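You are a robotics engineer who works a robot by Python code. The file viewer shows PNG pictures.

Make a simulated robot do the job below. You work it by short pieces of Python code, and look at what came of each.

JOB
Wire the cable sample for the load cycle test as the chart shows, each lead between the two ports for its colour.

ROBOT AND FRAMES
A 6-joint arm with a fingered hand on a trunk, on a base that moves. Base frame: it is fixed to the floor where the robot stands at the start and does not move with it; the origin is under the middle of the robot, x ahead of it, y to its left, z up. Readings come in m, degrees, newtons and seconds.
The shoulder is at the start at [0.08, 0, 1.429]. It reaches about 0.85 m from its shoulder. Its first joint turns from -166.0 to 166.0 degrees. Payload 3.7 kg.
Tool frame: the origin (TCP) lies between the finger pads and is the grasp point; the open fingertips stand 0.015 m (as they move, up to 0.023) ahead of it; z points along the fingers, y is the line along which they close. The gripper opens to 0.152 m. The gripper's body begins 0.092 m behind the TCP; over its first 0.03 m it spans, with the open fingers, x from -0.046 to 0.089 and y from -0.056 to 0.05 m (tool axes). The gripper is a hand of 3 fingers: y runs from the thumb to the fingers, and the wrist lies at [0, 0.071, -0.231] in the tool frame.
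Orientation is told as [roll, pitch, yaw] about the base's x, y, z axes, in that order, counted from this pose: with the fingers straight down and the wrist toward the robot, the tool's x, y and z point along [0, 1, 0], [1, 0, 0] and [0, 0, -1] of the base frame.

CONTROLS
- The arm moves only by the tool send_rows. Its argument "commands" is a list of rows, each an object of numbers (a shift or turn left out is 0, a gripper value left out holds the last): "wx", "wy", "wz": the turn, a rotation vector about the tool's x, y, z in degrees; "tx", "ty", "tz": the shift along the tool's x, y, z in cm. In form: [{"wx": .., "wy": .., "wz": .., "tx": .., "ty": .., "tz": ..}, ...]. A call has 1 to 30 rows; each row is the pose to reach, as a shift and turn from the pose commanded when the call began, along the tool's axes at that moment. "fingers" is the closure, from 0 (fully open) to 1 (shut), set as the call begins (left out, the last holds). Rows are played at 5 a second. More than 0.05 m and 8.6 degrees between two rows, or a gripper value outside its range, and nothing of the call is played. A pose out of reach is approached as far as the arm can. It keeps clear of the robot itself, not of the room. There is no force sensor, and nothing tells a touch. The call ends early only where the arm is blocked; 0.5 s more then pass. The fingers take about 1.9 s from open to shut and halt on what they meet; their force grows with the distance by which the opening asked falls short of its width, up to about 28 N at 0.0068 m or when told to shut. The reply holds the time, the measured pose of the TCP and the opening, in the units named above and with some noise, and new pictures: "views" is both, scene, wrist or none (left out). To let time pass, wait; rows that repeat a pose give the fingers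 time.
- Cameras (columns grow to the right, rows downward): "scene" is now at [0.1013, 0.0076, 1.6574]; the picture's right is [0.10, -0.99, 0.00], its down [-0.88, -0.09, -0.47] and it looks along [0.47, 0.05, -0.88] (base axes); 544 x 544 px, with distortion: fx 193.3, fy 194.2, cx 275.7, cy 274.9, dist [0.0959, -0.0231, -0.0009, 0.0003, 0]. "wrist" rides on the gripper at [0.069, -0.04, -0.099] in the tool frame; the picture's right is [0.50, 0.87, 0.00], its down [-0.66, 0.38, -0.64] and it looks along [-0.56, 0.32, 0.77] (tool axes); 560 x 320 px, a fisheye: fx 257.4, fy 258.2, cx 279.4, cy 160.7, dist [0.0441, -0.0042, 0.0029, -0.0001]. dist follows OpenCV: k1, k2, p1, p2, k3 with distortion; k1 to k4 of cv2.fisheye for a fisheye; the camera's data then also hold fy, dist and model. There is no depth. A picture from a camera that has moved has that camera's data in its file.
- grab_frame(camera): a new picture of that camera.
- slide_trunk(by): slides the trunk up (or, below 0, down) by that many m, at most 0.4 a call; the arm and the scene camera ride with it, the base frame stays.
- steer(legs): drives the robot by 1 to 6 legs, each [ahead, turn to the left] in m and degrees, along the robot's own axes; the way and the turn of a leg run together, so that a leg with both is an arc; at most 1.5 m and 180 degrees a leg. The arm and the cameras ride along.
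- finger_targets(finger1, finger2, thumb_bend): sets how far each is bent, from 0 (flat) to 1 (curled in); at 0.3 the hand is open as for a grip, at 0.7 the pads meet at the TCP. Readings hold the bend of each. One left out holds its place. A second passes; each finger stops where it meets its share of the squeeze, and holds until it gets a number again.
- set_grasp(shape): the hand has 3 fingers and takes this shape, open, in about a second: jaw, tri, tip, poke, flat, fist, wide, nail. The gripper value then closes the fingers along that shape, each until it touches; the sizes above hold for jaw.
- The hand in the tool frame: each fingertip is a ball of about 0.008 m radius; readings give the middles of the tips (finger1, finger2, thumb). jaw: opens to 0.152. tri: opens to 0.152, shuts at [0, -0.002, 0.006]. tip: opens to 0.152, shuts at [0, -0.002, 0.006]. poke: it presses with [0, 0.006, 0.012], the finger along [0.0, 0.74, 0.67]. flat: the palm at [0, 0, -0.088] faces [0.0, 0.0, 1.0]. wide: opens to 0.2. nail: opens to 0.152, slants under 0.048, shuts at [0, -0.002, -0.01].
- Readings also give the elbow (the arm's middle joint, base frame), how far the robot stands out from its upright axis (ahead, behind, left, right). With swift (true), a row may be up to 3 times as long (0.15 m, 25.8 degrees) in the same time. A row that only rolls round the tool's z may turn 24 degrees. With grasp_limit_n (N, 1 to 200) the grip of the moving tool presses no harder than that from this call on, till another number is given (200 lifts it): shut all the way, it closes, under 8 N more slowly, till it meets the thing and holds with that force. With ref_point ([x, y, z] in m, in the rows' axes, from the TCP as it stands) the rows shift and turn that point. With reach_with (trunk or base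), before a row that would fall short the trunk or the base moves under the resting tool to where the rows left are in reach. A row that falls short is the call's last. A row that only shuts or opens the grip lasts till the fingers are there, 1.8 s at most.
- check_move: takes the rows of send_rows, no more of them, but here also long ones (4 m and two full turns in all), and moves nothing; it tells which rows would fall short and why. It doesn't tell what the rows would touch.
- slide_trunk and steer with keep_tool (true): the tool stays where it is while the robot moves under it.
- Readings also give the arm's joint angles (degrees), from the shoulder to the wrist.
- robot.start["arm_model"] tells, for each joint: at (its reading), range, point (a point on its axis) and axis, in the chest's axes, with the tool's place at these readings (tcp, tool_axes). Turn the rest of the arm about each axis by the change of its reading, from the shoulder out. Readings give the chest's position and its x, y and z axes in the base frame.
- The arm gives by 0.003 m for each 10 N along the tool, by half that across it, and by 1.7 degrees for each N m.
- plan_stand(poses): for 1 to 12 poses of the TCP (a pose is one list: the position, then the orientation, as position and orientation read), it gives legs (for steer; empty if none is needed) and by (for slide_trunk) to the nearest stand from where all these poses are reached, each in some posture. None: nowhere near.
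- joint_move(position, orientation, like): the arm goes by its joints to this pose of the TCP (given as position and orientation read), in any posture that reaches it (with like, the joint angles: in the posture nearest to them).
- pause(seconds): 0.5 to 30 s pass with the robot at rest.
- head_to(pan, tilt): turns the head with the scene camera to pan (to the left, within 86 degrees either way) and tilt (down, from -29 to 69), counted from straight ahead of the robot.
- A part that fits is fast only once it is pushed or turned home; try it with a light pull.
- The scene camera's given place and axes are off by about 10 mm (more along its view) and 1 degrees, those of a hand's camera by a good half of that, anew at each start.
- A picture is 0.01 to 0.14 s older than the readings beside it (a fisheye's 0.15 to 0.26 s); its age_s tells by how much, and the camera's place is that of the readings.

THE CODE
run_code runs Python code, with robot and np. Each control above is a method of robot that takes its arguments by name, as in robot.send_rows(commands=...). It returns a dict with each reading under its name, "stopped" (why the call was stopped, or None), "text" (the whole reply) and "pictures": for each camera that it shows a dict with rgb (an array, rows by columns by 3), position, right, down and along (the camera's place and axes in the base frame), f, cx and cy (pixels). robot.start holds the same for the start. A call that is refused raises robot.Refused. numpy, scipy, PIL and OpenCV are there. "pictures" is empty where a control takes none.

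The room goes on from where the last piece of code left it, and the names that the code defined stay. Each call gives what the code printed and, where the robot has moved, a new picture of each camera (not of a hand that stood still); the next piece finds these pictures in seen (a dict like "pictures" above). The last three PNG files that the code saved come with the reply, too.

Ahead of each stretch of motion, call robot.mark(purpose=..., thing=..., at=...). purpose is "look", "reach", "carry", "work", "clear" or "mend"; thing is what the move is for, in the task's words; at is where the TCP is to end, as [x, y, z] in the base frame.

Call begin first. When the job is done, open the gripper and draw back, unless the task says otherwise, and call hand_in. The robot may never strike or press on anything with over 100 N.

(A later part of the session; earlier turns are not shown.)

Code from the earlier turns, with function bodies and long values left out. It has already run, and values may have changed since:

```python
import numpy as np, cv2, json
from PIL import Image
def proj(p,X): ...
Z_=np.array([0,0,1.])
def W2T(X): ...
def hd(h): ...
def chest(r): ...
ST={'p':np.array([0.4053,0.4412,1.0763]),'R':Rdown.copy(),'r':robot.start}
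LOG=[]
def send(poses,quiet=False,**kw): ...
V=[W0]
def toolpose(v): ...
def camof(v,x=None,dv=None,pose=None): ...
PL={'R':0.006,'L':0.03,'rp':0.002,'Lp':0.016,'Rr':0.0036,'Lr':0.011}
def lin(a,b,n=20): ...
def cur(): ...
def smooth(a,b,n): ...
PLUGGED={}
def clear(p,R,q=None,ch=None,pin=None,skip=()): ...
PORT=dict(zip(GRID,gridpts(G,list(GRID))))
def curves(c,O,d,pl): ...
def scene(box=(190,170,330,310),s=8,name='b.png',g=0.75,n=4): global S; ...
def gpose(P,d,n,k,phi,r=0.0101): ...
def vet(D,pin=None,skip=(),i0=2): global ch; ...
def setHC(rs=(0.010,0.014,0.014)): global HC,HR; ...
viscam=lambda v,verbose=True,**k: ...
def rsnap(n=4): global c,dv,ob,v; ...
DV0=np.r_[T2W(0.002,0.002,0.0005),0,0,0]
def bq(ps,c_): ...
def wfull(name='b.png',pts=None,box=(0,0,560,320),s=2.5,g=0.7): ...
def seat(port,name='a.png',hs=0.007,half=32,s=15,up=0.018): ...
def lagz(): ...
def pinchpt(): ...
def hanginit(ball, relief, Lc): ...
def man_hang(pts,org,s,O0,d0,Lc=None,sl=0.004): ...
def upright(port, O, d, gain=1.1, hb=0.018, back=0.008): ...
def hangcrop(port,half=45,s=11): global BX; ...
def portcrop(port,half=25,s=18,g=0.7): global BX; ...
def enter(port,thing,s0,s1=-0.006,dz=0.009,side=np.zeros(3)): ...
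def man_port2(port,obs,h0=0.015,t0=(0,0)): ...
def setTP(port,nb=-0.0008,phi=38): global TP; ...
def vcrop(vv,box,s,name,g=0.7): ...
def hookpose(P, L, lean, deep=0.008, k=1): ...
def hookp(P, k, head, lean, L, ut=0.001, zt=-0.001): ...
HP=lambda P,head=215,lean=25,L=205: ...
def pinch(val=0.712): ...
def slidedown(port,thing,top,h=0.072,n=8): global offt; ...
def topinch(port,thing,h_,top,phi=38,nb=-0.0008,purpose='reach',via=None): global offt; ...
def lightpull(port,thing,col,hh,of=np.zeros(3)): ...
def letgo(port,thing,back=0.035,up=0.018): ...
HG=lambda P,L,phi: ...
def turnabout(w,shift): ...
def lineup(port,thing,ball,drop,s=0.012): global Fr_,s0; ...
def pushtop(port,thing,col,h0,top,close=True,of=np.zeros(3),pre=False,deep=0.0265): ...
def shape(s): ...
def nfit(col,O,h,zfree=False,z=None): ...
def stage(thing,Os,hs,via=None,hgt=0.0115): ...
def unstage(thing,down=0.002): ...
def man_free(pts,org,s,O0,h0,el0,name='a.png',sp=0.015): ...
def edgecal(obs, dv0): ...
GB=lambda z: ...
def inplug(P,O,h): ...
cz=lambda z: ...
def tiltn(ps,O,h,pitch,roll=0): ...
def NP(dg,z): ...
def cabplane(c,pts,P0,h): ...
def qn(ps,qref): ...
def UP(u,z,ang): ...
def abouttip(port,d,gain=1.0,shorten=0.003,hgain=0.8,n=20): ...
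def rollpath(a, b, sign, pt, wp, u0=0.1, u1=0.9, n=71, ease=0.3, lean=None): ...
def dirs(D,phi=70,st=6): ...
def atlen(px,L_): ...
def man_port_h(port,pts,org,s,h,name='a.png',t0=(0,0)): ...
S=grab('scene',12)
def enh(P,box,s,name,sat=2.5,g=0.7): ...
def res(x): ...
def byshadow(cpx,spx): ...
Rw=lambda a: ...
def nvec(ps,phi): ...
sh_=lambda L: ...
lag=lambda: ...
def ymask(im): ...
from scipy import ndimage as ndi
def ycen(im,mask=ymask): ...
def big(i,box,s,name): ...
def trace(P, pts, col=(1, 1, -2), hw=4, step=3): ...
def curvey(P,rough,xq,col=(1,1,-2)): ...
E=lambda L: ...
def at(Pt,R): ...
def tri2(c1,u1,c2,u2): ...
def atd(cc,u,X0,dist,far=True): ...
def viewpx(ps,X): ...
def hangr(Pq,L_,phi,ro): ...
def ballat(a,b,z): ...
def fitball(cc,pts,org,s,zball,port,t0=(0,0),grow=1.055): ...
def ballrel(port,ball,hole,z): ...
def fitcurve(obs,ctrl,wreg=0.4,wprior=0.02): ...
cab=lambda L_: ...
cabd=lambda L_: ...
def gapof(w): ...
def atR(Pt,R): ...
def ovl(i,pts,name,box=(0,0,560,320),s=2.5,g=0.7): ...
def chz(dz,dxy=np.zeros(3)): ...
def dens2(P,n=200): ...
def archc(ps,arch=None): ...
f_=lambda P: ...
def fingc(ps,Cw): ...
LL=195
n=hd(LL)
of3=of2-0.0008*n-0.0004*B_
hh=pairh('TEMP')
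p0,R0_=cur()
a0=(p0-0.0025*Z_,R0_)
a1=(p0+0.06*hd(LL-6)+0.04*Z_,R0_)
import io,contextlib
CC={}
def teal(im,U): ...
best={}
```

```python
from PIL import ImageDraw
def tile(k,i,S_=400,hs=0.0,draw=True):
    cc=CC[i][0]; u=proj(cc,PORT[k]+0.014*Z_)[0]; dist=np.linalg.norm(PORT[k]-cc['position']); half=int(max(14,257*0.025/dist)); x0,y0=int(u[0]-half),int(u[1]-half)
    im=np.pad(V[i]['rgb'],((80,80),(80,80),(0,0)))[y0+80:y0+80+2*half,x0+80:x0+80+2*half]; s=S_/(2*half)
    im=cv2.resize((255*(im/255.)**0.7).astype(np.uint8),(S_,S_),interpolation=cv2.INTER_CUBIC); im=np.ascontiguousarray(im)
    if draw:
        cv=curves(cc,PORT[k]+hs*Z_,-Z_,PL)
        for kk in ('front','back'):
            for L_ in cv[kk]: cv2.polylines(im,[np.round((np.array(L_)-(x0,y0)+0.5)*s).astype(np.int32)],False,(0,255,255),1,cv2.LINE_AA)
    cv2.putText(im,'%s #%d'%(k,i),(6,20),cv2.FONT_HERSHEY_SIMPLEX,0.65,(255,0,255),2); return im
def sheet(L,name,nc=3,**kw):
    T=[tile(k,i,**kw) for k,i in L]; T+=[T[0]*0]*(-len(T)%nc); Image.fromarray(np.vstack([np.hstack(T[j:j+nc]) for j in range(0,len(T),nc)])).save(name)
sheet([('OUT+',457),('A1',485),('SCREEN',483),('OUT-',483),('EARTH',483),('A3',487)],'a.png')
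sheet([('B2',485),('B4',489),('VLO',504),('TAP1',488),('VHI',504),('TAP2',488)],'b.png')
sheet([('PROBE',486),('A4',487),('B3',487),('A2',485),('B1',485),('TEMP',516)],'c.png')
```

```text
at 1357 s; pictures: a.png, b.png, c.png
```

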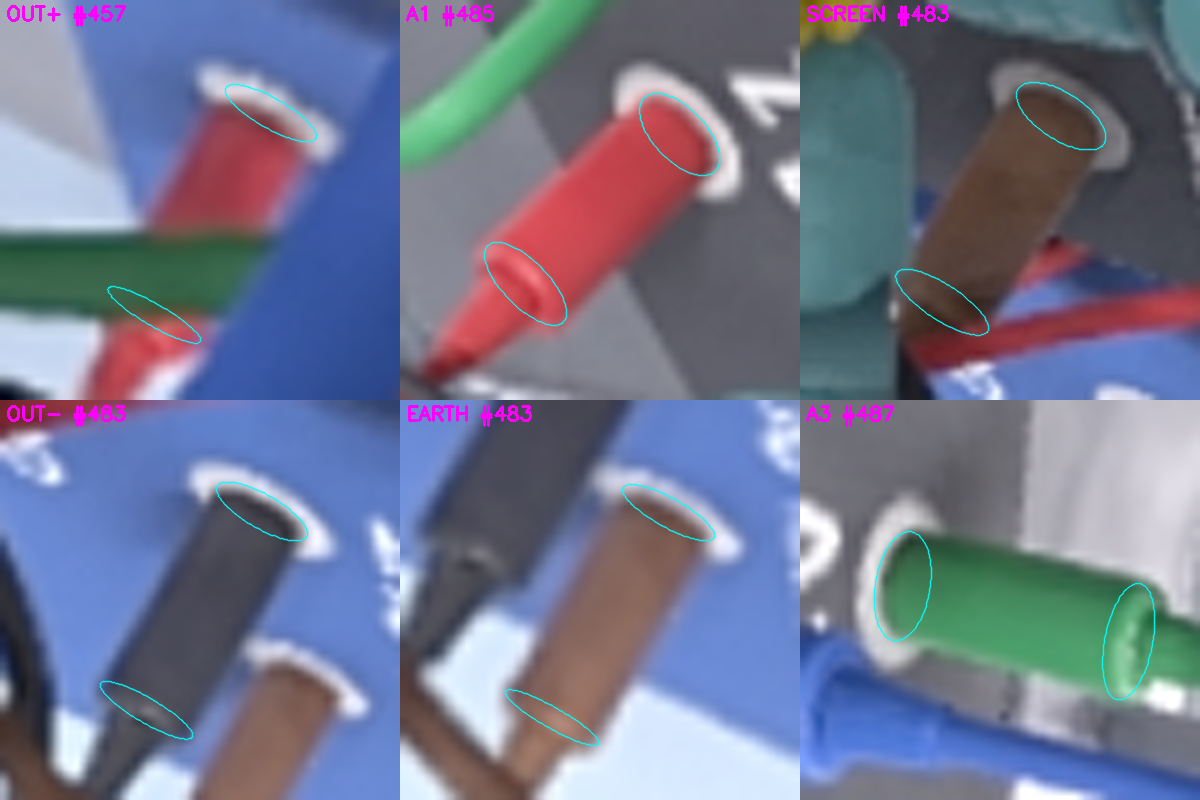

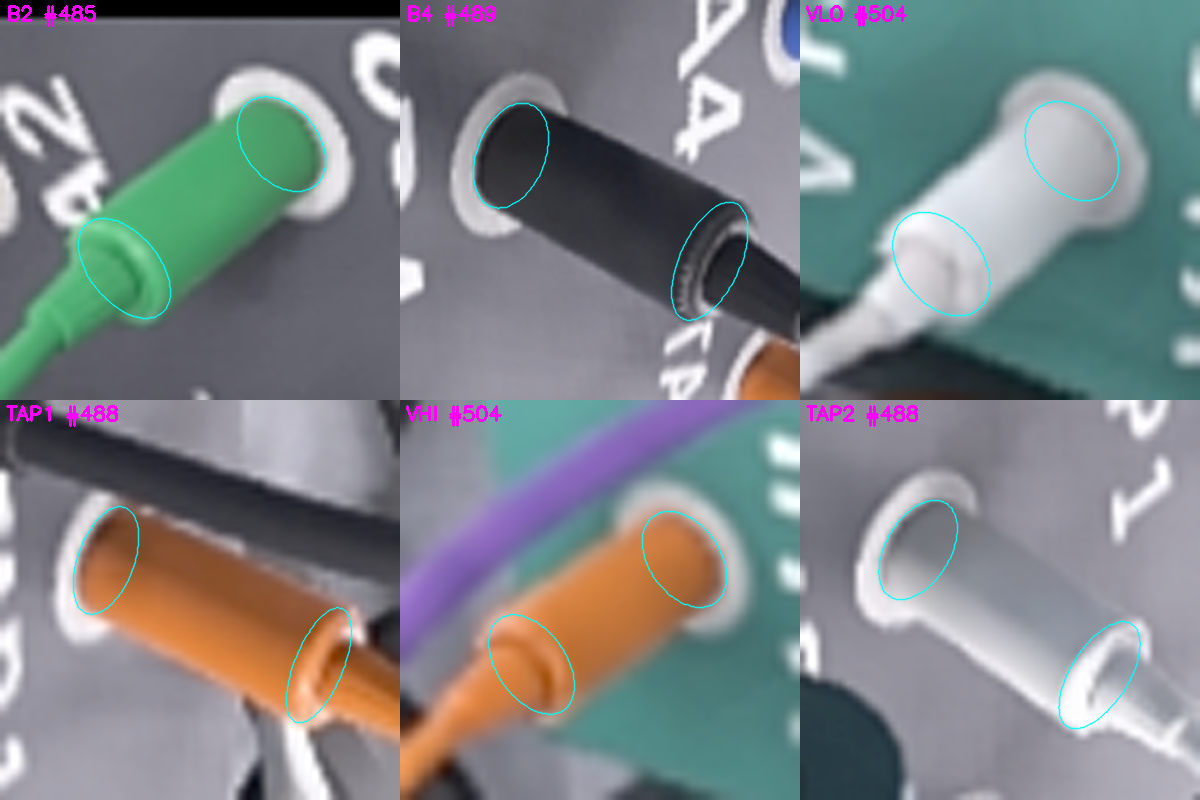

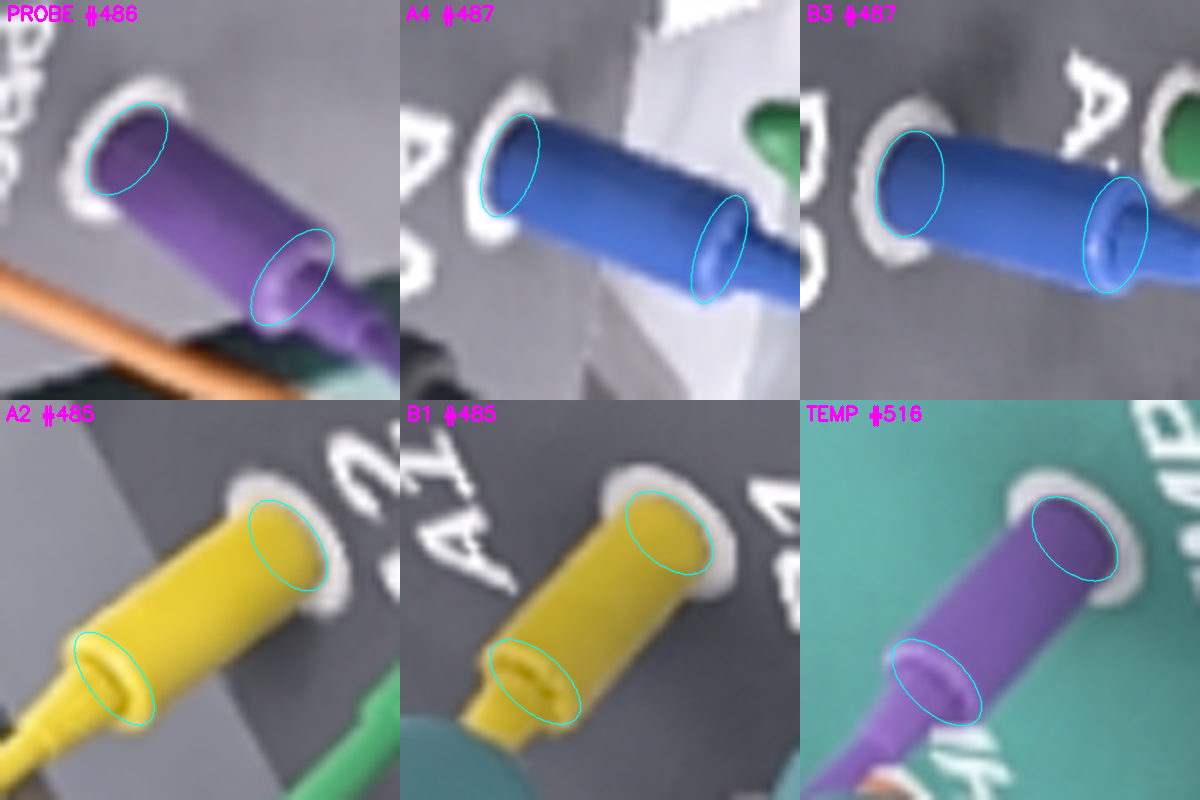

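```python
cand=[]
for i in range(0,len(V)):
    try: cc=camof(V[i],dv=DV0)
    except Exception: continue
    k='OUT+'; P=np.array([PORT[k]+z*Z_ for z in np.linspace(0.001,0.034,10)]); dist=np.linalg.norm(P[0]-cc['position'])
    if (P[0]-cc['position'])@cc['along']<0.03 or dist>0.42: continue
    U=proj(cc,P)
    if U[:,0].min()<30 or U[:,0].max()>530 or U[:,1].min()<8 or U[:,1].max()>312: continue
    Ui=np.round(U).astype(int); p=V[i]['rgb'][Ui[:,1],Ui[:,0]].astype(float); red=(p[:,0]>p[:,1]+45).mean()
    if red>0.6: cand.append((i,round(V[i]['r']['time']),round(float(dist),2),float(red)))
print(cand)
sheet([('PROBE',505),('PROBE',516),('PROBE',499),('TAP1',505),('VLO',514),('TAP2',516)],'a.png')
```

```text
[(22, 86, 0.15, 0.7), (37, 109, 0.26, 1.0), (63, 174, 0.16, 1.0), (64, 175, 0.15, 0.9), (70, 190, 0.13, 0.9), (71, 193, 0.12, 1.0), (72, 194, 0.14, 1.0), (74, 202, 0.15, 1.0), (97, 255, 0.18, 0.8), (110, 290, 0.19, 1.0), (111, 291, 0.18, 1.0), (112, 292, 0.17, 1.0), (113, 294, 0.19, 1.0), (114, 298, 0.17, 1.0), (115, 299, 0.17, 1.0), (119, 314, 0.39, 0.9), (120, 314, 0.39, 0.9), (121, 316, 0.41, 0.9), (122, 322, 0.4, 0.8), (123, 322, 0.4, 0.8), (127, 335, 0.34, 0.7), (128, 338, 0.34, 0.7), (129, 340, 0.34, 0.8), (130, 346, 0.21, 1.0), (131, 346, 0.21, 1.0), (132, 350, 0.21, 1.0), (135, 367, 0.2, 1.0), (142, 383, 0.19, 1.0), (177, 505, 0.37, 0.9), (178, 510, 0.37, 0.9), (191, 548, 0.42, 0.9), (192, 550, 0.41, 1.0), (193, 550, 0.41, 1.0), (194, 554, 0.4, 1.0), (195, 556, 0.39, 1.0), (196, 559, 0.41, 0.7), (197, 562, 0.39, 0.9), (198, 564, 0.39, 0.9), (200, 568, 0.36, 0.9), (201, 570, 0.37, 0.9), (202, 571, 0.36, 0.9), (203, 573, 0.36, 0.9), (204, 576, 0.36, 0.9), (205, 577, 0.36, 1.0), (206, 579, 0.36, 1.0), (207, 580, 0.37, 0.9), (208, 581, 0.36, 1.0), (209, 584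, 0.36, 1.0), (210, 586, 0.36, 1.0), (211, 587, 0.36, 0.9), (212, 588, 0.36, 0.9), (213, 591, 0.36, 0.9), (214, 592, 0.36, 1.0), (215, 592, 0.36, 1.0), (216, 594, 0.38, 0.7), (217, 596, 0.35, 0.9), (222, 605, 0.36, 1.0), (223, 607, 0.37, 1.0), (224, 610, 0.35, 0.9), (225, 611, 0.34, 1.0), (226, 613, 0.33, 1.0), (237, 639, 0.37, 0.8), (380, 1036, 0.42, 0.9), (398, 1095, 0.41, 0.7), (399, 1101, 0.41, 0.9), (402, 1109, 0.41, 1.0), (404, 1112, 0.38, 0.7), (406, 1119, 0.38, 0.9), (407, 1119, 0.38, 0.9), (408, 1122, 0.37, 0.8), (409, 1124, 0.37, 0.9), (410, 1125, 0.37, 0.8), (411, 1127, 0.37, 0.7), (412, 1128, 0.37, 0.8), (413, 1129, 0.37, 0.9), (414, 1135, 0.36, 1.0), (415, 1135, 0.36, 1.0), (416, 1137, 0.37, 0.9), (417, 1138, 0.37, 0.9), (418, 1141, 0.37, 0.9), (419, 1143, 0.37, 0.9), (420, 1145, 0.36, 1.0), (421, 1146, 0.36, 0.9), (422, 1147, 0.36, 1.0), (423, 1150, 0.42, 0.7), (451, 1220, 0.32, 0.7), (452, 1221, 0.32, 0.7), (453, 1222, 0.32, 0.7), (454, 1223, 0.32, 0.8), (459, 1234, 0.32, 0.8), (478, 1265, 0.3, 0.7)]
at 1357 s; pictures: a.png
```

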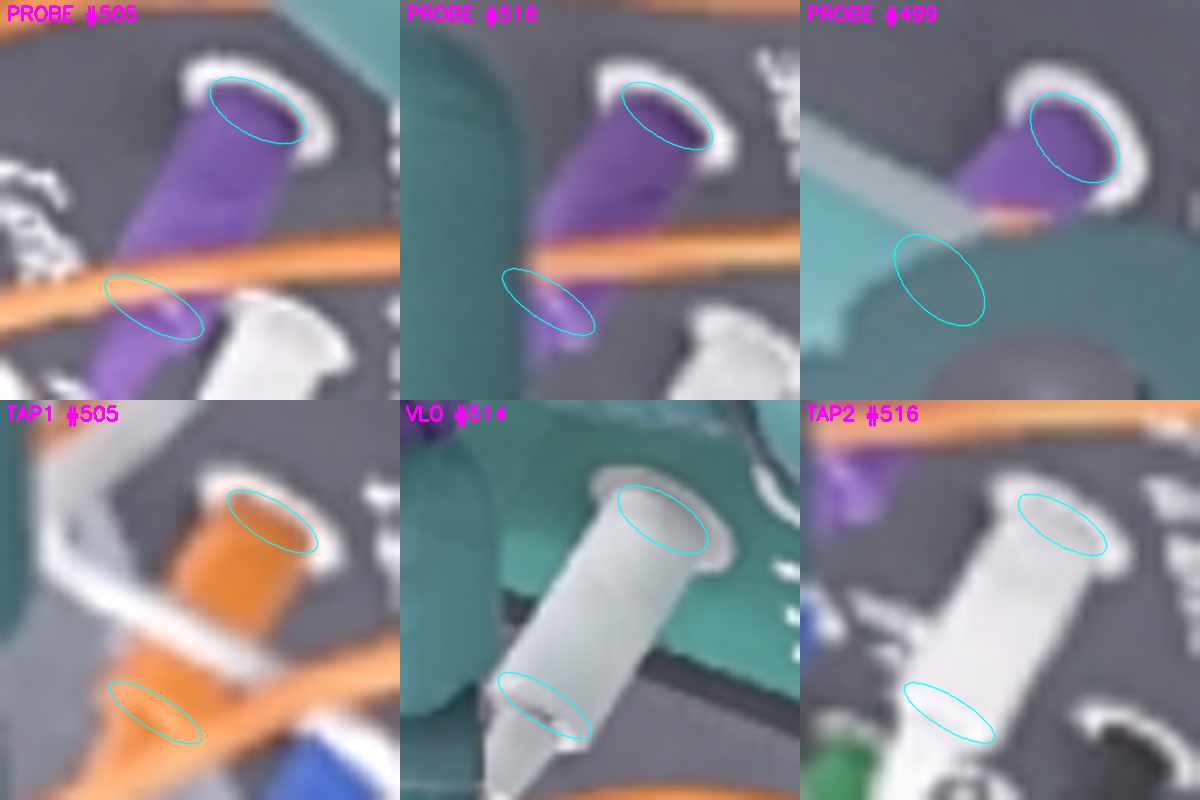

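```python
for i in (112,132,142,402,420):
    with contextlib.redirect_stdout(io.StringIO()):
        cc,dd,oo=viscam(V[i]); CC[i]=(cc,oo)
sheet([('OUT+',112),('OUT+',142),('OUT+',402),('OUT+',420),('OUT+',459),('OUT+',478)],'a.png')
scene((140,135,345,290),6,'b.png',0.8,8)
```

```text
at 1357 s; pictures: a.png, b.png
```

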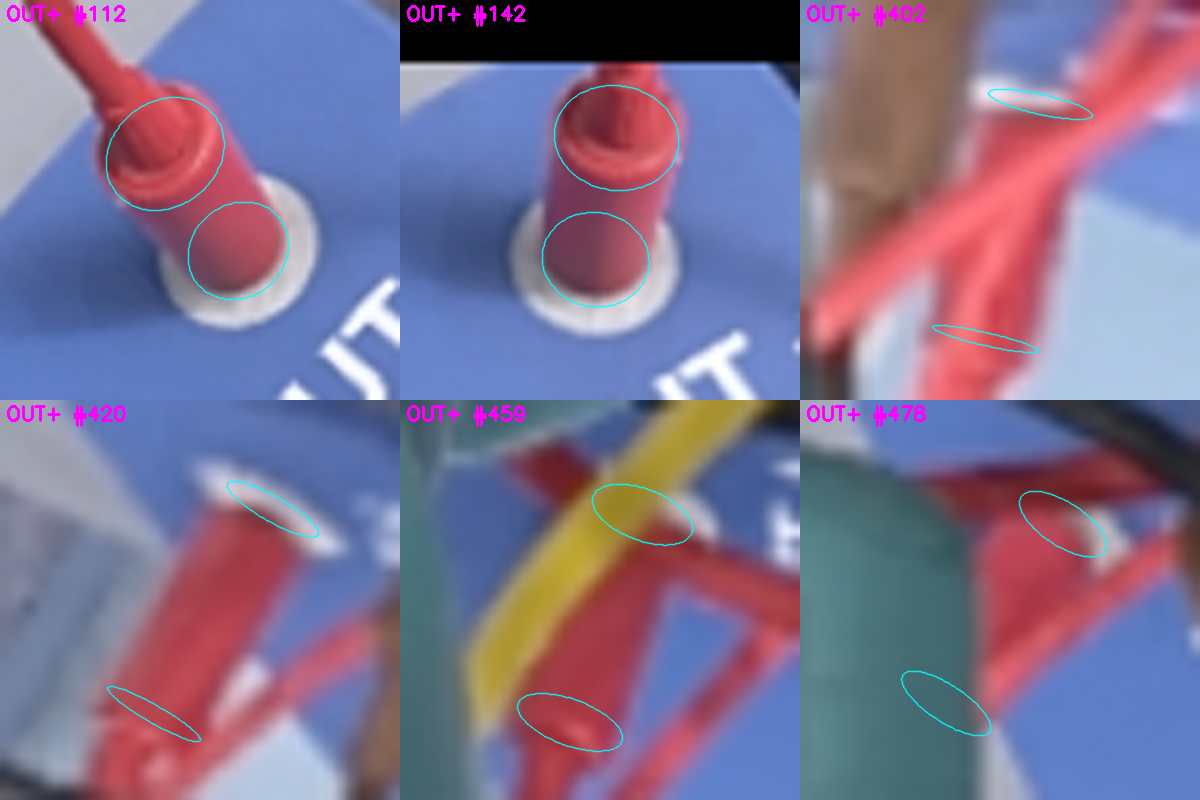

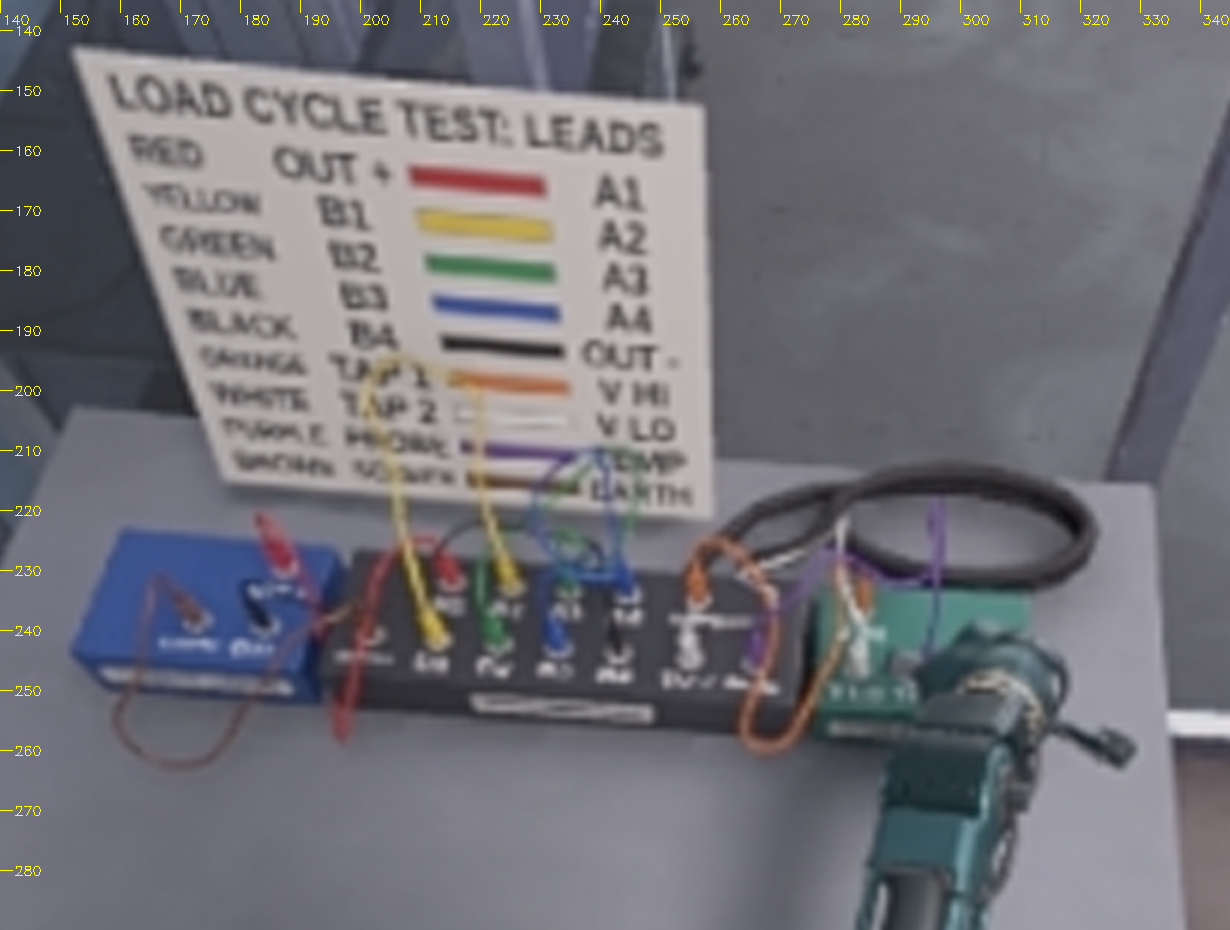

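```python
for i in (63,71,72,74,110,111,113,114,115,130,135):
    with contextlib.redirect_stdout(io.StringIO()):
        cc,dd,oo=viscam(V[i]); CC[i]=(cc,oo)
    print(i,round(V[i]['r']['time']),oo.get('OUT+'),W2T(cc['position']-PORT['OUT+']).round(3))
print({k:round(PORT[k][2],4) for k in PORT})
sheet([('OUT+',63),('OUT+',71),('OUT+',74),('OUT+',114),('OUT+',130),('OUT+',135)],'a.png')
sheet([('OUT+',142),('OUT+',420)],'b.png',nc=2,S_=700,draw=False)
```

```text
63 174 25 [ 0.03  -0.063  0.15 ]
71 193 25 [ 0.018 -0.033  0.115]
72 194 25 [ 0.018 -0.032  0.133]
74 202 26 [ 0.031 -0.054  0.133]
110 290 25 [-0.085  0.021  0.173]
111 291 26 [-0.084  0.025  0.157]
113 294 25 [-0.065  0.004  0.175]
114 298 25 [-0.067  0.005  0.162]
115 299 25 [-0.065  0.005  0.166]
130 346 24 [-0.09   0.068  0.176]
135 367 26 [-0.087  0.069  0.171]
{'SCREEN': np.float64(0.873), 'B1': np.float64(0.873), 'B2': np.float64(0.873), 'B3': np.float64(0.873), 'B4': np.float64(0.873), 'TAP2': np.float64(0.873), 'PROBE': np.float64(0.873), 'VLO': np.float64(0.873), 'TEMP': np.float64(0.873), 'A1': np.float64(0.873), 'A2': np.float64(0.873), 'A3': np.float64(0.873), 'A4': np.float64(0.873), 'TAP1': np.float64(0.873), 'VHI': np.float64(0.873), 'OUT-': np.float64(0.873), 'EARTH': np.float64(0.873), 'OUT+': np.float64(0.873)}
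at 1357 s; pictures: a.png, b.png
```

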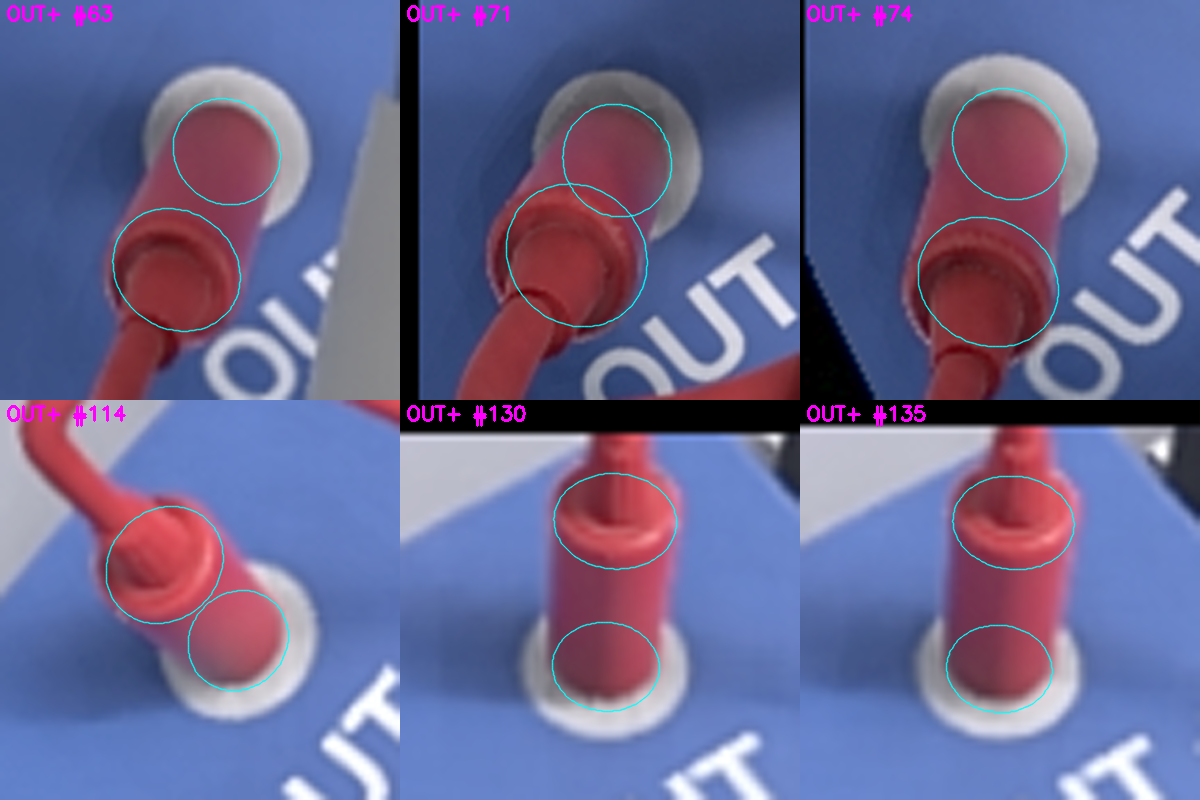

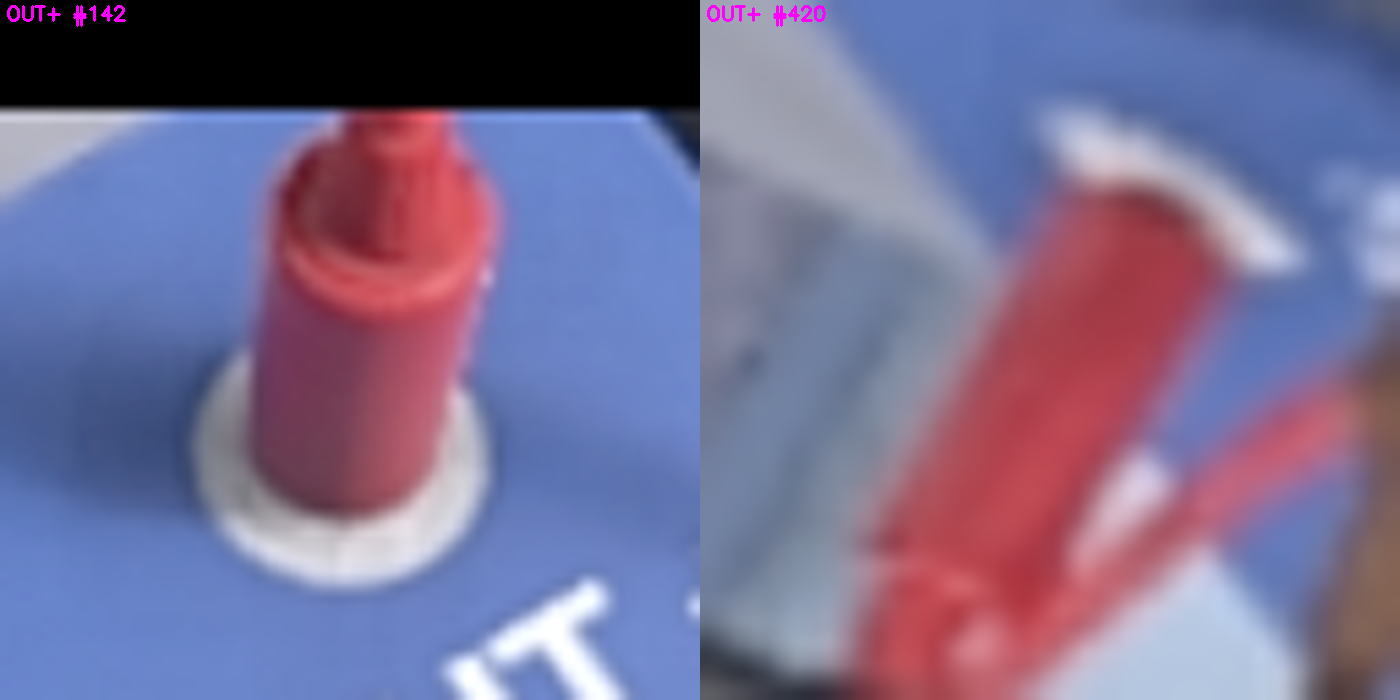

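```python
for i in range(40,440):
    if i in CC: continue
    with contextlib.redirect_stdout(io.StringIO()):
        try:
            cc,dd,oo=viscam(V[i]); CC[i]=(cc,oo)
        except Exception as ex: pass
def strip(k,i):
    cc,oo=CC[i]
    if oo.get(k,0)<15: return None
    e=cc['position']-PORT[k]; dist=np.linalg.norm(e); tn=np.hypot(*e[:2])/e[2]
    if dist>0.30 or tn>2.6: return None
    u=np.r_[e[:2]/np.hypot(*e[:2]),0]; w=np.cross(Z_,u); rr=np.linspace(-0.004,0.016,201); pr=0
    for o in (-0.001,0,0.001):
        U=proj(cc,PORT[k]+rr[:,None]*u+o*w)
        if U.min()<1 or U[:,0].max()>558 or U[:,1].max()>318: return None
        im=(V[i]['rgb'].astype(float)/255).min(2); pr=pr+ndi.map_coordinates(im,[U[:,1],U[:,0]],order=3)/3
    j=np.argmax(pr*((rr>0.005)&(rr<0.0105))); hi=pr[j]; lo1=pr[:j].min(); lo2=pr[j:].min()
    if hi-lo1<0.25 or hi-lo2<0.2: return None
    a=j
    while pr[a]>(hi+lo1)/2: a-=1
    b=j
    while pr[b]>(hi+lo2)/2: b+=1
    return tn,rr[a]*1000,rr[b]*1000,dist
TP_={'OUT+':170,'A1':260,'SCREEN':340,'OUT-':420,'EARTH':500,'A3':640,'B2':640,'B4':760,'TAP1':1000,'VHI':1000,'PROBE':1050,'A4':1130,'B3':1153,'A2':1232,'B1':1276,'TEMP':1356}
for k,t0_ in TP_.items():
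    M=np.array([(i,)+s for i in CC if V[i]['r']['time']>t0_ for s in [strip(k,i)] if s is not None])
    if len(M)==0: print(k,'none'); continue
    M=M[(M[:,3]>9)&(M[:,3]<11.5)]; h=(M[:,3]-M[:,2]-3.7)/M[:,1]
    print(k,len(M),'tan',np.percentile(M[:,1],[10,90]).round(2),'r2',np.median(M[:,3]).round(1),'gap mm',np.percentile(h,[20,50,80]).round(1),[(int(m[0]),round(m[1],2),round(m[3]-m[2],1)) for m in M[np.argsort(M[:,4])[:3]].tolist()])
```

```text
OUT+ 27 tan [0.38 0.64] r2 9.7 gap mm [1.1 1.3 1.6] [(70, 0.32, 4.1), (73, 0.56, 4.4), (68, 0.38, 3.6)]
A1 74 tan [0.78 2.25] r2 9.7 gap mm [0.1 0.3 0.5] [(99, 0.52, 3.4), (102, 0.55, 3.6), (466, 0.92, 3.8)]
SCREEN 49 tan [0.88 2.43] r2 9.8 gap mm [0.1 0.8 1.1] [(139, 0.96, 3.8), (138, 0.94, 3.2), (233, 1.26, 4.7)]
OUT- 7 tan [1.83 2.38] r2 9.8 gap mm [0.5 0.6 0.8] [(234, 2.32, 4.9), (235, 2.33, 5.0), (481, 2.46, 5.6)]
EARTH none
A3 50 tan [0.84 2.16] r2 9.6 gap mm [0.3 0.4 0.6] [(456, 0.99, 4.0), (457, 0.94, 4.0), (415, 2.21, 4.8)]
B2 61 tan [0.46 2.3 ] r2 9.8 gap mm [0.  0.2 0.5] [(483, 1.04, 3.7), (482, 1.02, 3.7), (484, 0.99, 3.6)]
B4 46 tan [0.76 1.31] r2 9.8 gap mm [0.1 0.2 0.4] [(415, 1.25, 3.9), (414, 1.25, 4.0), (421, 1.13, 4.0)]
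TAP1 4 tan [1.86 2.21] r2 9.7 gap mm [0.3 0.3 0.3] [(489, 2.2, 4.3), (490, 2.21, 4.4), (491, 2.21, 4.3)]
VHI 1 tan [1.54 1.54] r2 9.5 gap mm [0.4 0.4 0.4] [(505, 1.54, 4.3)]
PROBE 5 tan [1.6 2.3] r2 9.7 gap mm [0.6 0.6 0.7] [(486, 1.42, 4.3), (507, 2.27, 5.1), (506, 2.31, 6.0)]
A4 15 tan [1.47 1.94] r2 9.7 gap mm [0.2 0.3 0.4] [(415, 1.99, 4.1), (414, 1.99, 4.1), (421, 1.81, 4.3)]
B3 13 tan [0.27 1.07] r2 9.6 gap mm [-0.7 -0.6 -0.3] [(456, 0.61, 3.5), (457, 0.58, 3.5), (455, 0.52, 3.4)]
A2 22 tan [0.59 1.64] r2 9.7 gap mm [-0.1  0.   0.2] [(464, 0.6, 3.6), (463, 0.6, 3.7), (462, 0.6, 3.7)]
B1 1 tan [1.3 1.3] r2 9.5 gap mm [0. 0. 0.] [(485, 1.3, 3.7)]
TEMP 1 tan [1.29 1.29] r2 9.9 gap mm [0.1 0.1 0.1] [(516, 1.29, 3.8)]
at 1357 s; pictures: none, as the robot has not moved
```

```python
for i in range(38,64):
    r=V[i]['r']; cm=V[i].get('cmd')
    print(i,round(r['time'],1),'tcp-OUT+',(W2T(np.array(r['position'])-PORT['OUT+'])*1000).round(1),'dz vs cmd',None if cm is None else round((r['position'][2]-cm[0][2])*1000,1),'lean',round(np.degrees(np.arccos(-toolpose(V[i])[1][2,2]))),'w',r.get('opening'))
M=np.array([(i,)+s for i in CC if V[i]['r']['time']>170 for s in [strip('OUT+',i)] if s is not None]); print(M.round(2))
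print(W2T(PORT['OUT+']))
```

```text
38 114.6 tcp-OUT+ [-188.6 -169.2   17.1] dz vs cmd -1.0 lean 50 w None
39 115.8 tcp-OUT+ [-164.9 -203.7  -13.4] dz vs cmd -1.5 lean 50 w None
40 116.7 tcp-OUT+ [-160.2 -210.3  -32.3] dz vs cmd -0.4 lean 50 w None
41 117.6 tcp-OUT+ [-159.4 -209.7  -32.7] dz vs cmd -0.8 lean 50 w None
42 119.3 tcp-OUT+ [-159.2 -210.4  -33.8] dz vs cmd 3.6 lean 50 w None
43 120.6 tcp-OUT+ [-158.8 -211.9  -35.8] dz vs cmd 1.6 lean 50 w None
44 122.7 tcp-OUT+ [-251.7 -157.5  -33.4] dz vs cmd -1.3 lean 50 w None
45 126.0 tcp-OUT+ [-203.  -155.8   -5.5] dz vs cmd 0.4 lean 50 w None
46 127.7 tcp-OUT+ [-181.2 -167.5  -30.1] dz vs cmd -1.3 lean 50 w None
47 129.0 tcp-OUT+ [-183.9 -169.   -35.4] dz vs cmd -1.0 lean 50 w None
48 132.1 tcp-OUT+ [-182.8 -168.9  -34.3] dz vs cmd 2.3 lean 50 w None
49 133.2 tcp-OUT+ [-178.4 -168.5   -9.2] dz vs cmd -0.6 lean 50 w None
50 138.2 tcp-OUT+ [-184.4 -167.     3. ] dz vs cmd -1.4 lean 30 w None
51 142.0 tcp-OUT+ [-175.6 -172.9  -29.8] dz vs cmd -0.4 lean 28 w None
52 143.8 tcp-OUT+ [-173.8 -172.   -32.8] dz vs cmd 3.1 lean 28 w None
53 145.6 tcp-OUT+ [-173.9 -172.7  -32.9] dz vs cmd 3.0 lean 28 w None
54 147.0 tcp-OUT+ [-173.6 -171.4  -15.5] dz vs cmd -3.6 lean 28 w None
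55 149.4 tcp-OUT+ [-175.7 -169.7  -30.1] dz vs cmd -1.8 lean 45 w None
56 151.2 tcp-OUT+ [-176.1 -171.   -34.6] dz vs cmd -1.3 lean 45 w None
57 152.9 tcp-OUT+ [-175.2 -172.1  -12.8] dz vs cmd -1.5 lean 45 w None
58 157.1 tcp-OUT+ [  -5.7 -155.7   44.7] dz vs cmd -1.5 lean 47 w None
59 161.9 tcp-OUT+ [-155.  -149.7   -2.2] dz vs cmd -2.0 lean 50 w None
60 163.7 tcp-OUT+ [-142.7 -148.9  -30.4] dz vs cmd -2.2 lean 50 w None
61 166.7 tcp-OUT+ [-145.9 -148.6  -14.3] dz vs cmd -2.6 lean 50 w None
62 171.2 tcp-OUT+ [  -3.5 -155.9   49.7] dz vs cmd -0.6 lean 40 w None
63 174.1 tcp-OUT+ [-36.9 -97.2  46.9] dz vs cmd -2.3 lean 35 w None
[[112.     0.49   5.3    9.7    0.17]
 [132.     0.64   5.     9.8    0.21]
 [142.     0.5    5.3    9.7    0.2 ]
 [ 63.     0.46   5.5    9.7    0.17]
 [ 72.     0.28   5.8    9.8    0.14]
 [ 74.     0.46   5.3    9.8    0.15]
 [110.     0.51   5.1    9.7    0.19]
 [111.     0.56   5.1    9.7    0.18]
 [113.     0.37   5.5    9.7    0.19]
 [114.     0.41   5.5    9.7    0.18]
 [115.     0.39   5.5    9.7    0.18]
 [130.     0.64   5.1    9.8    0.21]
 [135.     0.65   5.1    9.7    0.2 ]
 [ 64.     0.47   5.6    9.7    0.15]
 [ 68.     0.38   6.2    9.8    0.14]
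 [ 69.     0.38   6.2    9.8    0.14]
 [ 70.     0.32   5.7    9.8    0.13]
 [ 73.     0.56   5.3    9.7    0.13]
 [ 84.     2.39   1.8    9.6    0.29]
 [131.     0.64   5.1    9.8    0.21]
 [136.     0.62   5.3    9.8    0.18]
 [137.     0.68   5.3    9.7    0.18]
 [140.     0.5    5.4    9.7    0.2 ]
 [141.     0.52   5.3    9.7    0.19]
 [143.     0.51   5.4    9.7    0.2 ]
 [144.     0.56   5.3    9.6    0.19]
 [145.     0.54   5.4    9.7    0.19]]
[0.7544 0.6285 0.873 ]
at 1357 s; pictures: none, as the robot has not moved
```

```python
for i in range(8,38):
    r=V[i]['r']; cm=V[i].get('cmd')
    print(i,round(r['time'],1),'tcp-OUT+',(W2T(np.array(r['position'])-PORT['OUT+'])*1000).round(1),'dz vs cmd',None if cm is None else round((r['position'][2]-cm[0][2])*1000,1),'lean',round(np.degrees(np.arccos(-toolpose(V[i])[1][2,2]))),np.round(r['fingertips'],3).tolist() if 'fingertips' in r else '')
print([(round(l['time'],1),(W2T(np.array(l['position'])-PORT['OUT+'])*1000).round(1).tolist()) for l in LOG if 'position' in l and np.linalg.norm((np.array(l['position'])-PORT['OUT+'])[:2])<0.02])
```

```text
8 43.2 tcp-OUT+ [-192.8 -150.5  -26.3] dz vs cmd 2.2 lean 58 [[0.011, 0.006, 0.006], [-0.018, 0.011, 0.006], [0.0, -0.021, 0.006]]
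9 47.3 tcp-OUT+ [-191.8 -115.6  -28.4] dz vs cmd 1.4 lean 55 [[0.011, 0.006, 0.006], [-0.017, 0.01, 0.006], [0.0, -0.019, 0.006]]
10 48.5 tcp-OUT+ [-192.3 -116.6  -30.1] dz vs cmd 1.2 lean 55 [[0.011, 0.006, 0.006], [-0.017, 0.009, 0.006], [0.0, -0.02, 0.006]]
11 49.9 tcp-OUT+ [-191.8 -116.8  -32. ] dz vs cmd -0.7 lean 55 [[0.011, 0.006, 0.006], [-0.011, 0.006, 0.007], [0.0, -0.012, 0.006]]
12 51.3 tcp-OUT+ [-192.6 -115.    -2.5] dz vs cmd -1.2 lean 55 [[0.011, 0.006, 0.006], [-0.011, 0.006, 0.007], [0.0, -0.012, 0.006]]
13 57.6 tcp-OUT+ [-14.6  -3.3  60.9] dz vs cmd -0.9 lean 33 [[0.011, 0.006, 0.006], [-0.011, 0.006, 0.006], [0.0, -0.012, 0.006]]
14 62.5 tcp-OUT+ [-31.7 -92.6  57.7] dz vs cmd -0.4 lean 55 [[0.018, 0.01, 0.006], [-0.016, 0.01, 0.006], [-0.0, -0.02, 0.006]]
15 64.1 tcp-OUT+ [ -7.9 -82.1  22.3] dz vs cmd 0.2 lean 55 [[0.018, 0.01, 0.006], [-0.016, 0.01, 0.006], [-0.0, -0.02, 0.006]]
16 65.1 tcp-OUT+ [ -5.8 -84.   22. ] dz vs cmd 4.9 lean 55 [[0.018, 0.01, 0.006], [-0.016, 0.01, 0.006], [-0.0, -0.019, 0.005]]
17 66.3 tcp-OUT+ [ -6.4 -82.9  21.8] dz vs cmd 4.7 lean 55 [[0.018, 0.01, 0.006], [-0.016, 0.007, 0.006], [-0.0, -0.011, 0.008]]
18 67.8 tcp-OUT+ [ -6.6 -82.   38.9] dz vs cmd -0.2 lean 55 [[0.018, 0.01, 0.006], [-0.014, 0.008, 0.007], [-0.0, -0.012, 0.009]]
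19 73.6 tcp-OUT+ [-15.1  -3.3  51.8] dz vs cmd -2.6 lean 37 [[0.018, 0.01, 0.006], [-0.009, 0.004, 0.005], [-0.0, -0.013, 0.009]]
20 84.1 tcp-OUT+ [-17.8  -0.9  38.2] dz vs cmd -1.0 lean 39 [[0.018, 0.01, 0.006], [-0.009, 0.004, 0.005], [-0.0, -0.014, 0.009]]
21 84.8 tcp-OUT+ [-17.3  -1.   35.8] dz vs cmd -0.4 lean 40 [[0.018, 0.01, 0.006], [-0.009, 0.004, 0.005], [-0.0, -0.014, 0.009]]
22 85.7 tcp-OUT+ [-18.1   0.   31.8] dz vs cmd 3.1 lean 40 [[0.018, 0.01, 0.006], [-0.009, 0.005, 0.004], [-0.0, -0.014, 0.01]]
23 86.4 tcp-OUT+ [-18.9  -0.2  27.4] dz vs cmd 2.7 lean 40 [[0.018, 0.01, 0.006], [-0.009, 0.005, 0.005], [-0.0, -0.015, 0.009]]
24 88.4 tcp-OUT+ [-18.8  -2.5  29.9] dz vs cmd -0.3 lean 40 [[0.018, 0.01, 0.006], [-0.02, 0.012, 0.006], [-0.001, -0.026, 0.007]]
25 90.5 tcp-OUT+ [-9.3 -0.9 35. ] dz vs cmd -2.0 lean 35 [[0.018, 0.01, 0.006], [-0.021, 0.012, 0.006], [0.0, -0.024, 0.006]]
26 92.7 tcp-OUT+ [-7.1  0.8 36.5] dz vs cmd -0.5 lean 35 [[0.018, 0.01, 0.006], [-0.01, 0.006, 0.006], [-0.0, -0.009, 0.005]]
27 96.2 tcp-OUT+ [-196.8    0.5   46.6] dz vs cmd -2.4 lean 35 [[0.018, 0.01, 0.006], [-0.011, 0.006, 0.006], [-0.0, -0.011, 0.006]]
28 97.1 tcp-OUT+ [-196.8    0.6   46.7] dz vs cmd -2.3 lean 35 [[0.018, 0.01, 0.006], [-0.009, 0.005, 0.007], [-0.0, -0.01, 0.007]]
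29 99.3 tcp-OUT+ [-11.4   0.4  78.5] dz vs cmd -3.4 lean 40 [[0.018, 0.01, 0.006], [-0.009, 0.005, 0.007], [-0.0, -0.01, 0.007]]
30 100.5 tcp-OUT+ [-10.4  -0.   69.1] dz vs cmd -2.9 lean 46 [[0.018, 0.01, 0.006], [-0.009, 0.005, 0.007], [-0.0, -0.01, 0.007]]
31 101.4 tcp-OUT+ [-10.1  -0.3  61.7] dz vs cmd 0.7 lean 47 [[0.018, 0.01, 0.006], [-0.009, 0.005, 0.007], [-0.0, -0.01, 0.007]]
32 102.4 tcp-OUT+ [-9.9 -0.1 54.3] dz vs cmd 0.3 lean 47 [[0.018, 0.01, 0.006], [-0.009, 0.005, 0.007], [-0.0, -0.01, 0.007]]
33 103.6 tcp-OUT+ [-10.   -0.2  49.8] dz vs cmd 2.8 lean 47 [[0.018, 0.01, 0.006], [-0.008, 0.005, 0.007], [-0.0, -0.01, 0.007]]
34 104.4 tcp-OUT+ [-9.   0.7 47. ] dz vs cmd 8.0 lean 47 [[0.018, 0.01, 0.006], [-0.008, 0.005, 0.007], [-0.0, -0.01, 0.007]]
35 105.8 tcp-OUT+ [-10.    0.3  38.3] dz vs cmd 4.3 lean 47 [[0.018, 0.01, 0.006], [-0.008, 0.005, 0.007], [-0.0, -0.011, 0.006]]
36 107.1 tcp-OUT+ [-9.  -0.8 42.1] dz vs cmd -6.9 lean 46 [[0.018, 0.01, 0.006], [-0.009, 0.005, 0.005], [0.001, -0.009, 0.006]]
37 109.0 tcp-OUT+ [-92.4   0.6 124.5] dz vs cmd -1.0 lean 46 [[0.019, 0.011, 0.006], [-0.019, 0.011, 0.006], [0.0, -0.022, 0.006]]
[(57.6, [-14.6, -3.3, 60.9]), (73.6, [-15.1, -3.3, 51.8]), (84.1, [-17.8, -0.9, 38.2]), (84.8, [-17.3, -1.0, 35.8]), (85.7, [-18.1, 0.0, 31.8]), (86.4, [-18.9, -0.2, 27.4]), (87.2, [-17.6, -0.1, 29.6]), (88.4, [-18.8, -2.5, 29.9]), (90.5, [-9.3, -0.9, 35.0]), (91.3, [-7.1, 0.7, 36.7]), (92.7, [-7.1, 0.8, 36.5]), (99.3, [-11.4, 0.4, 78.5]), (100.5, [-10.4, -0.0, 69.1]), (101.4, [-10.1, -0.3, 61.7]), (102.4, [-9.9, -0.1, 54.3]), (103.6, [-10.0, -0.2, 49.8]), (104.4, [-9.0, 0.7, 47.0]), (105.8, [-10.0, 0.3, 38.3]), (107.1, [-9.0, -0.8, 42.1])]
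at 1357 s; pictures: none, as the robot has not moved
```

```python
def strip2(k,i,tmax=4.5,dmax=0.36):
    cc,oo=CC[i]
    if oo.get(k,0)<10: return None
    e=cc['position']-PORT[k]; dist=np.linalg.norm(e); tn=np.hypot(*e[:2])/e[2]
    if dist>dmax or tn>tmax or tn<0.35: return None
    u=np.r_[e[:2]/np.hypot(*e[:2]),0]; w=np.cross(Z_,u); rr=np.linspace(-0.008,0.018,261); pr=0
    for o in (-0.001,0,0.001):
        U=proj(cc,PORT[k]+rr[:,None]*u+o*w)
        if U.min()<1 or U[:,0].max()>558 or U[:,1].max()>318: return None
        im=(V[i]['rgb'].astype(float)/255).mean(2); pr=pr+ndi.map_coordinates(im,[U[:,1],U[:,0]],order=3)/3
    j=np.argmax(pr*((rr>0.004)&(rr<0.0105))); hi=pr[j]; lo1=np.median(pr[(rr<rr[j]-0.004)&(rr>rr[j]-0.009)]); lo2=np.median(pr[rr>0.013])
    if hi-lo1<0.12 or hi-lo2<0.15: return None
    a=j
    while a>0 and pr[a]>(hi+lo1)/2: a-=1
    b=j
    while b<260 and pr[b]>(hi+lo2)/2: b+=1
    return tn,rr[a]*1000,rr[b]*1000,dist,dist/257*1000*np.sqrt(1+tn*tn)
for k,t0_ in TP_.items():
    M=np.array([(i,)+s for i in CC if V[i]['r']['time']>t0_ for s in [strip2(k,i)] if s is not None])
    if len(M)==0: print(k,'none'); continue
    M=M[(M[:,3]>9.2)&(M[:,3]<11)]; mid=(M[:,2]+M[:,3])/2; h=2*(7.95-mid)/M[:,1]; ok=M[:,1]>0.45
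    print('%-7s'%k,ok.sum(),'gap mm (20/50/80%)',np.percentile(h[ok],[20,50,80]).round(1),'tan',np.percentile(M[ok,1],[10,50,90]).round(1),'latest',[(int(m[0]),round(m[1],1),round(x,1)) for m,x in sorted(zip(M[ok].tolist(),h[ok].tolist()))[-3:]])
```

```text
OUT+    28 gap mm (20/50/80%) [1.3 1.6 1.8] tan [0.5 0.6 3. ] latest [(455, 3.0, 1.8), (456, 3.4, 1.5), (457, 3.3, 1.6)]
A1      108 gap mm (20/50/80%) [0.3 0.4 0.5] tan [0.8 1.6 2.4] latest [(482, 1.9, 0.5), (483, 1.9, 0.3), (484, 1.8, 0.3)]
SCREEN  90 gap mm (20/50/80%) [0.6 0.9 1.1] tan [0.9 2.2 3.3] latest [(475, 1.0, 0.9), (476, 1.0, 0.6), (477, 1.0, 0.6)]
OUT-    32 gap mm (20/50/80%) [0.2 0.6 0.9] tan [1.8 2.  2.8] latest [(483, 2.8, 0.7), (484, 2.7, 0.7), (485, 2.2, 0.9)]
EARTH   10 gap mm (20/50/80%) [0.5 0.6 0.7] tan [2.3 2.8 3.3] latest [(482, 3.4, 0.6), (484, 3.3, 0.5), (485, 2.6, 0.7)]
A3      50 gap mm (20/50/80%) [0.6 0.7 0.9] tan [0.8 1.4 3.2] latest [(441, 0.5, 1.3), (456, 1.0, 0.6), (457, 0.9, 0.6)]
B2      79 gap mm (20/50/80%) [0.1 0.3 0.5] tan [0.5 1.1 2.3] latest [(483, 1.0, 0.1), (484, 1.0, 0.0), (485, 1.1, 0.5)]
B4      57 gap mm (20/50/80%) [0.2 0.3 0.4] tan [0.8 1.1 2.8] latest [(489, 1.3, 0.4), (490, 1.3, 0.4), (491, 1.3, 0.3)]
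TAP1    9 gap mm (20/50/80%) [0.3 0.4 0.6] tan [2.1 2.4 3.9] latest [(505, 2.4, 0.6), (507, 2.9, 0.8), (511, 3.3, 0.6)]
VHI     11 gap mm (20/50/80%) [0.6 0.7 1. ] tan [0.9 1.1 2.1] latest [(502, 1.1, 0.8), (504, 1.1, 0.6), (505, 1.5, 0.6)]
PROBE   20 gap mm (20/50/80%) [0.4 0.6 0.8] tan [1.2 1.2 2.3] latest [(507, 2.3, 0.8), (510, 2.5, 0.5), (516, 2.1, 0.8)]
A4      11 gap mm (20/50/80%) [0.1 0.2 0.4] tan [1.5 1.6 2. ] latest [(422, 1.7, 0.2), (423, 1.6, 0.7), (486, 1.5, 0.5)]
B3      3 gap mm (20/50/80%) [-0.4 -0.2  0. ] tan [0.6 0.6 1.1] latest [(456, 0.6, 0.2), (457, 0.6, -0.2), (492, 1.3, -0.6)]
A2      15 gap mm (20/50/80%) [-0.5 -0.3 -0.2] tan [0.6 0.6 0.7] latest [(471, 0.6, -0.3), (472, 0.6, -0.7), (480, 1.4, 0.2)]
B1      1 gap mm (20/50/80%) [0.2 0.2 0.2] tan [1.3 1.3 1.3] latest [(485, 1.3, 0.2)]
TEMP    1 gap mm (20/50/80%) [-0.1 -0.1 -0.1] tan [1.3 1.3 1.3] latest [(516, 1.3, -0.1)]
at 1357 s; pictures: none, as the robot has not moved
```

```python
ch=chest(ST['r']); print(ch[0],{k:W2T(PORT[k]).round(3).tolist() for k in ('OUT+','OUT-','EARTH','SCREEN','A1','B1')})
setHC((0.018,0.018,0.018)); DZ=(-0.45,-0.38,-0.3,-0.22,-0.15)
for L_ in (195,210,225,240,255,270):
    for ph in (38,50,62):
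        ps=gpose(PORT['OUT+']+0.035*Z_,-Z_,hd(L_),1,ph,0.0105); cl=clear(*ps,skip=('OUT+',)); print(L_,ph,cl['box'],cl['chart'],cl['plugs'],[bq(ps,chz(dz)) for dz in DZ])
scene((145,205,235,275),13,'b.png',0.75,8); enh(S,(150,210,230,270),14,'a.png',1.8,0.6)
```

```text
[0.0912 0.1046 1.4288] {'OUT+': [0.754, 0.629, 0.873], 'OUT-': [0.694, 0.628, 0.873], 'EARTH': [0.694, 0.683, 0.873], 'SCREEN': [0.696, 0.543, 0.873], 'A1': [0.756, 0.489, 0.873], 'B1': [0.696, 0.488, 0.873]}
195 38 (10, 0) (52, 14) (-2, 3) [None, None, None, None, None]
195 50 (2, 2) (55, 12) (-2, 3) [None, None, None, None, None]
195 62 (-6, 2) (56, 12) (-1, 3) [None, None, None, None, None]
210 38 (10, 0) (45, 14) (14, 3) [None, None, None, None, None]
210 50 (2, 2) (48, 14) (12, 19) [None, None, None, None, None]
210 62 (-6, 2) (52, 14) (-5, 19) [(34, [36, -55, -69]), (30, [32, -53, -58]), None, None, None]
225 38 (10, 0) (37, 16) (16, 4) [None, None, None, None, None]
225 50 (2, 2) (41, 14) (5, 5) [(33, [35, -49, -99]), (35, [37, -45, -94]), (25, [27, -37, -78]), None, None]
225 62 (-6, 2) (44, 14) (-6, 19) [(50, [52, -44, -92]), (48, [50, -39, -83]), (38, [40, -32, -63]), None, None]
240 38 (10, 0) (27, 16) (13, 4) [None, None, None, None, None]
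240 50 (2, 2) (32, 16) (-2, 5) [(34, [36, -41, -123]), (36, [38, -36, -120]), (28, [30, -24, -111]), None, None]
240 62 (-6, 2) (37, 14) (-19, 19) [(50, [52, -35, -117]), (48, [50, -27, -113]), (37, [39, -15, -96]), None, None]
255 38 (10, 0) (8, 19) (19, 8) [None, None, None, None, None]
255 50 (2, 2) (10, 19) (17, 8) [None, None, None, None, None]
255 62 (-6, 2) (12, 19) (6, 18) [(16, [35, -27, -156]), (23, [31, 20, 12]), None, None, None]
270 38 (10, 0) (-22, 19) (18, 8) [None, None, None, None, None]
270 50 (2, 2) (-22, 19) (17, 8) [None, None, None, None, None]
270 62 (-6, 2) (-22, 19) (0, 18) [None, None, None, None, None]
at 1357 s; pictures: b.png, a.png
```

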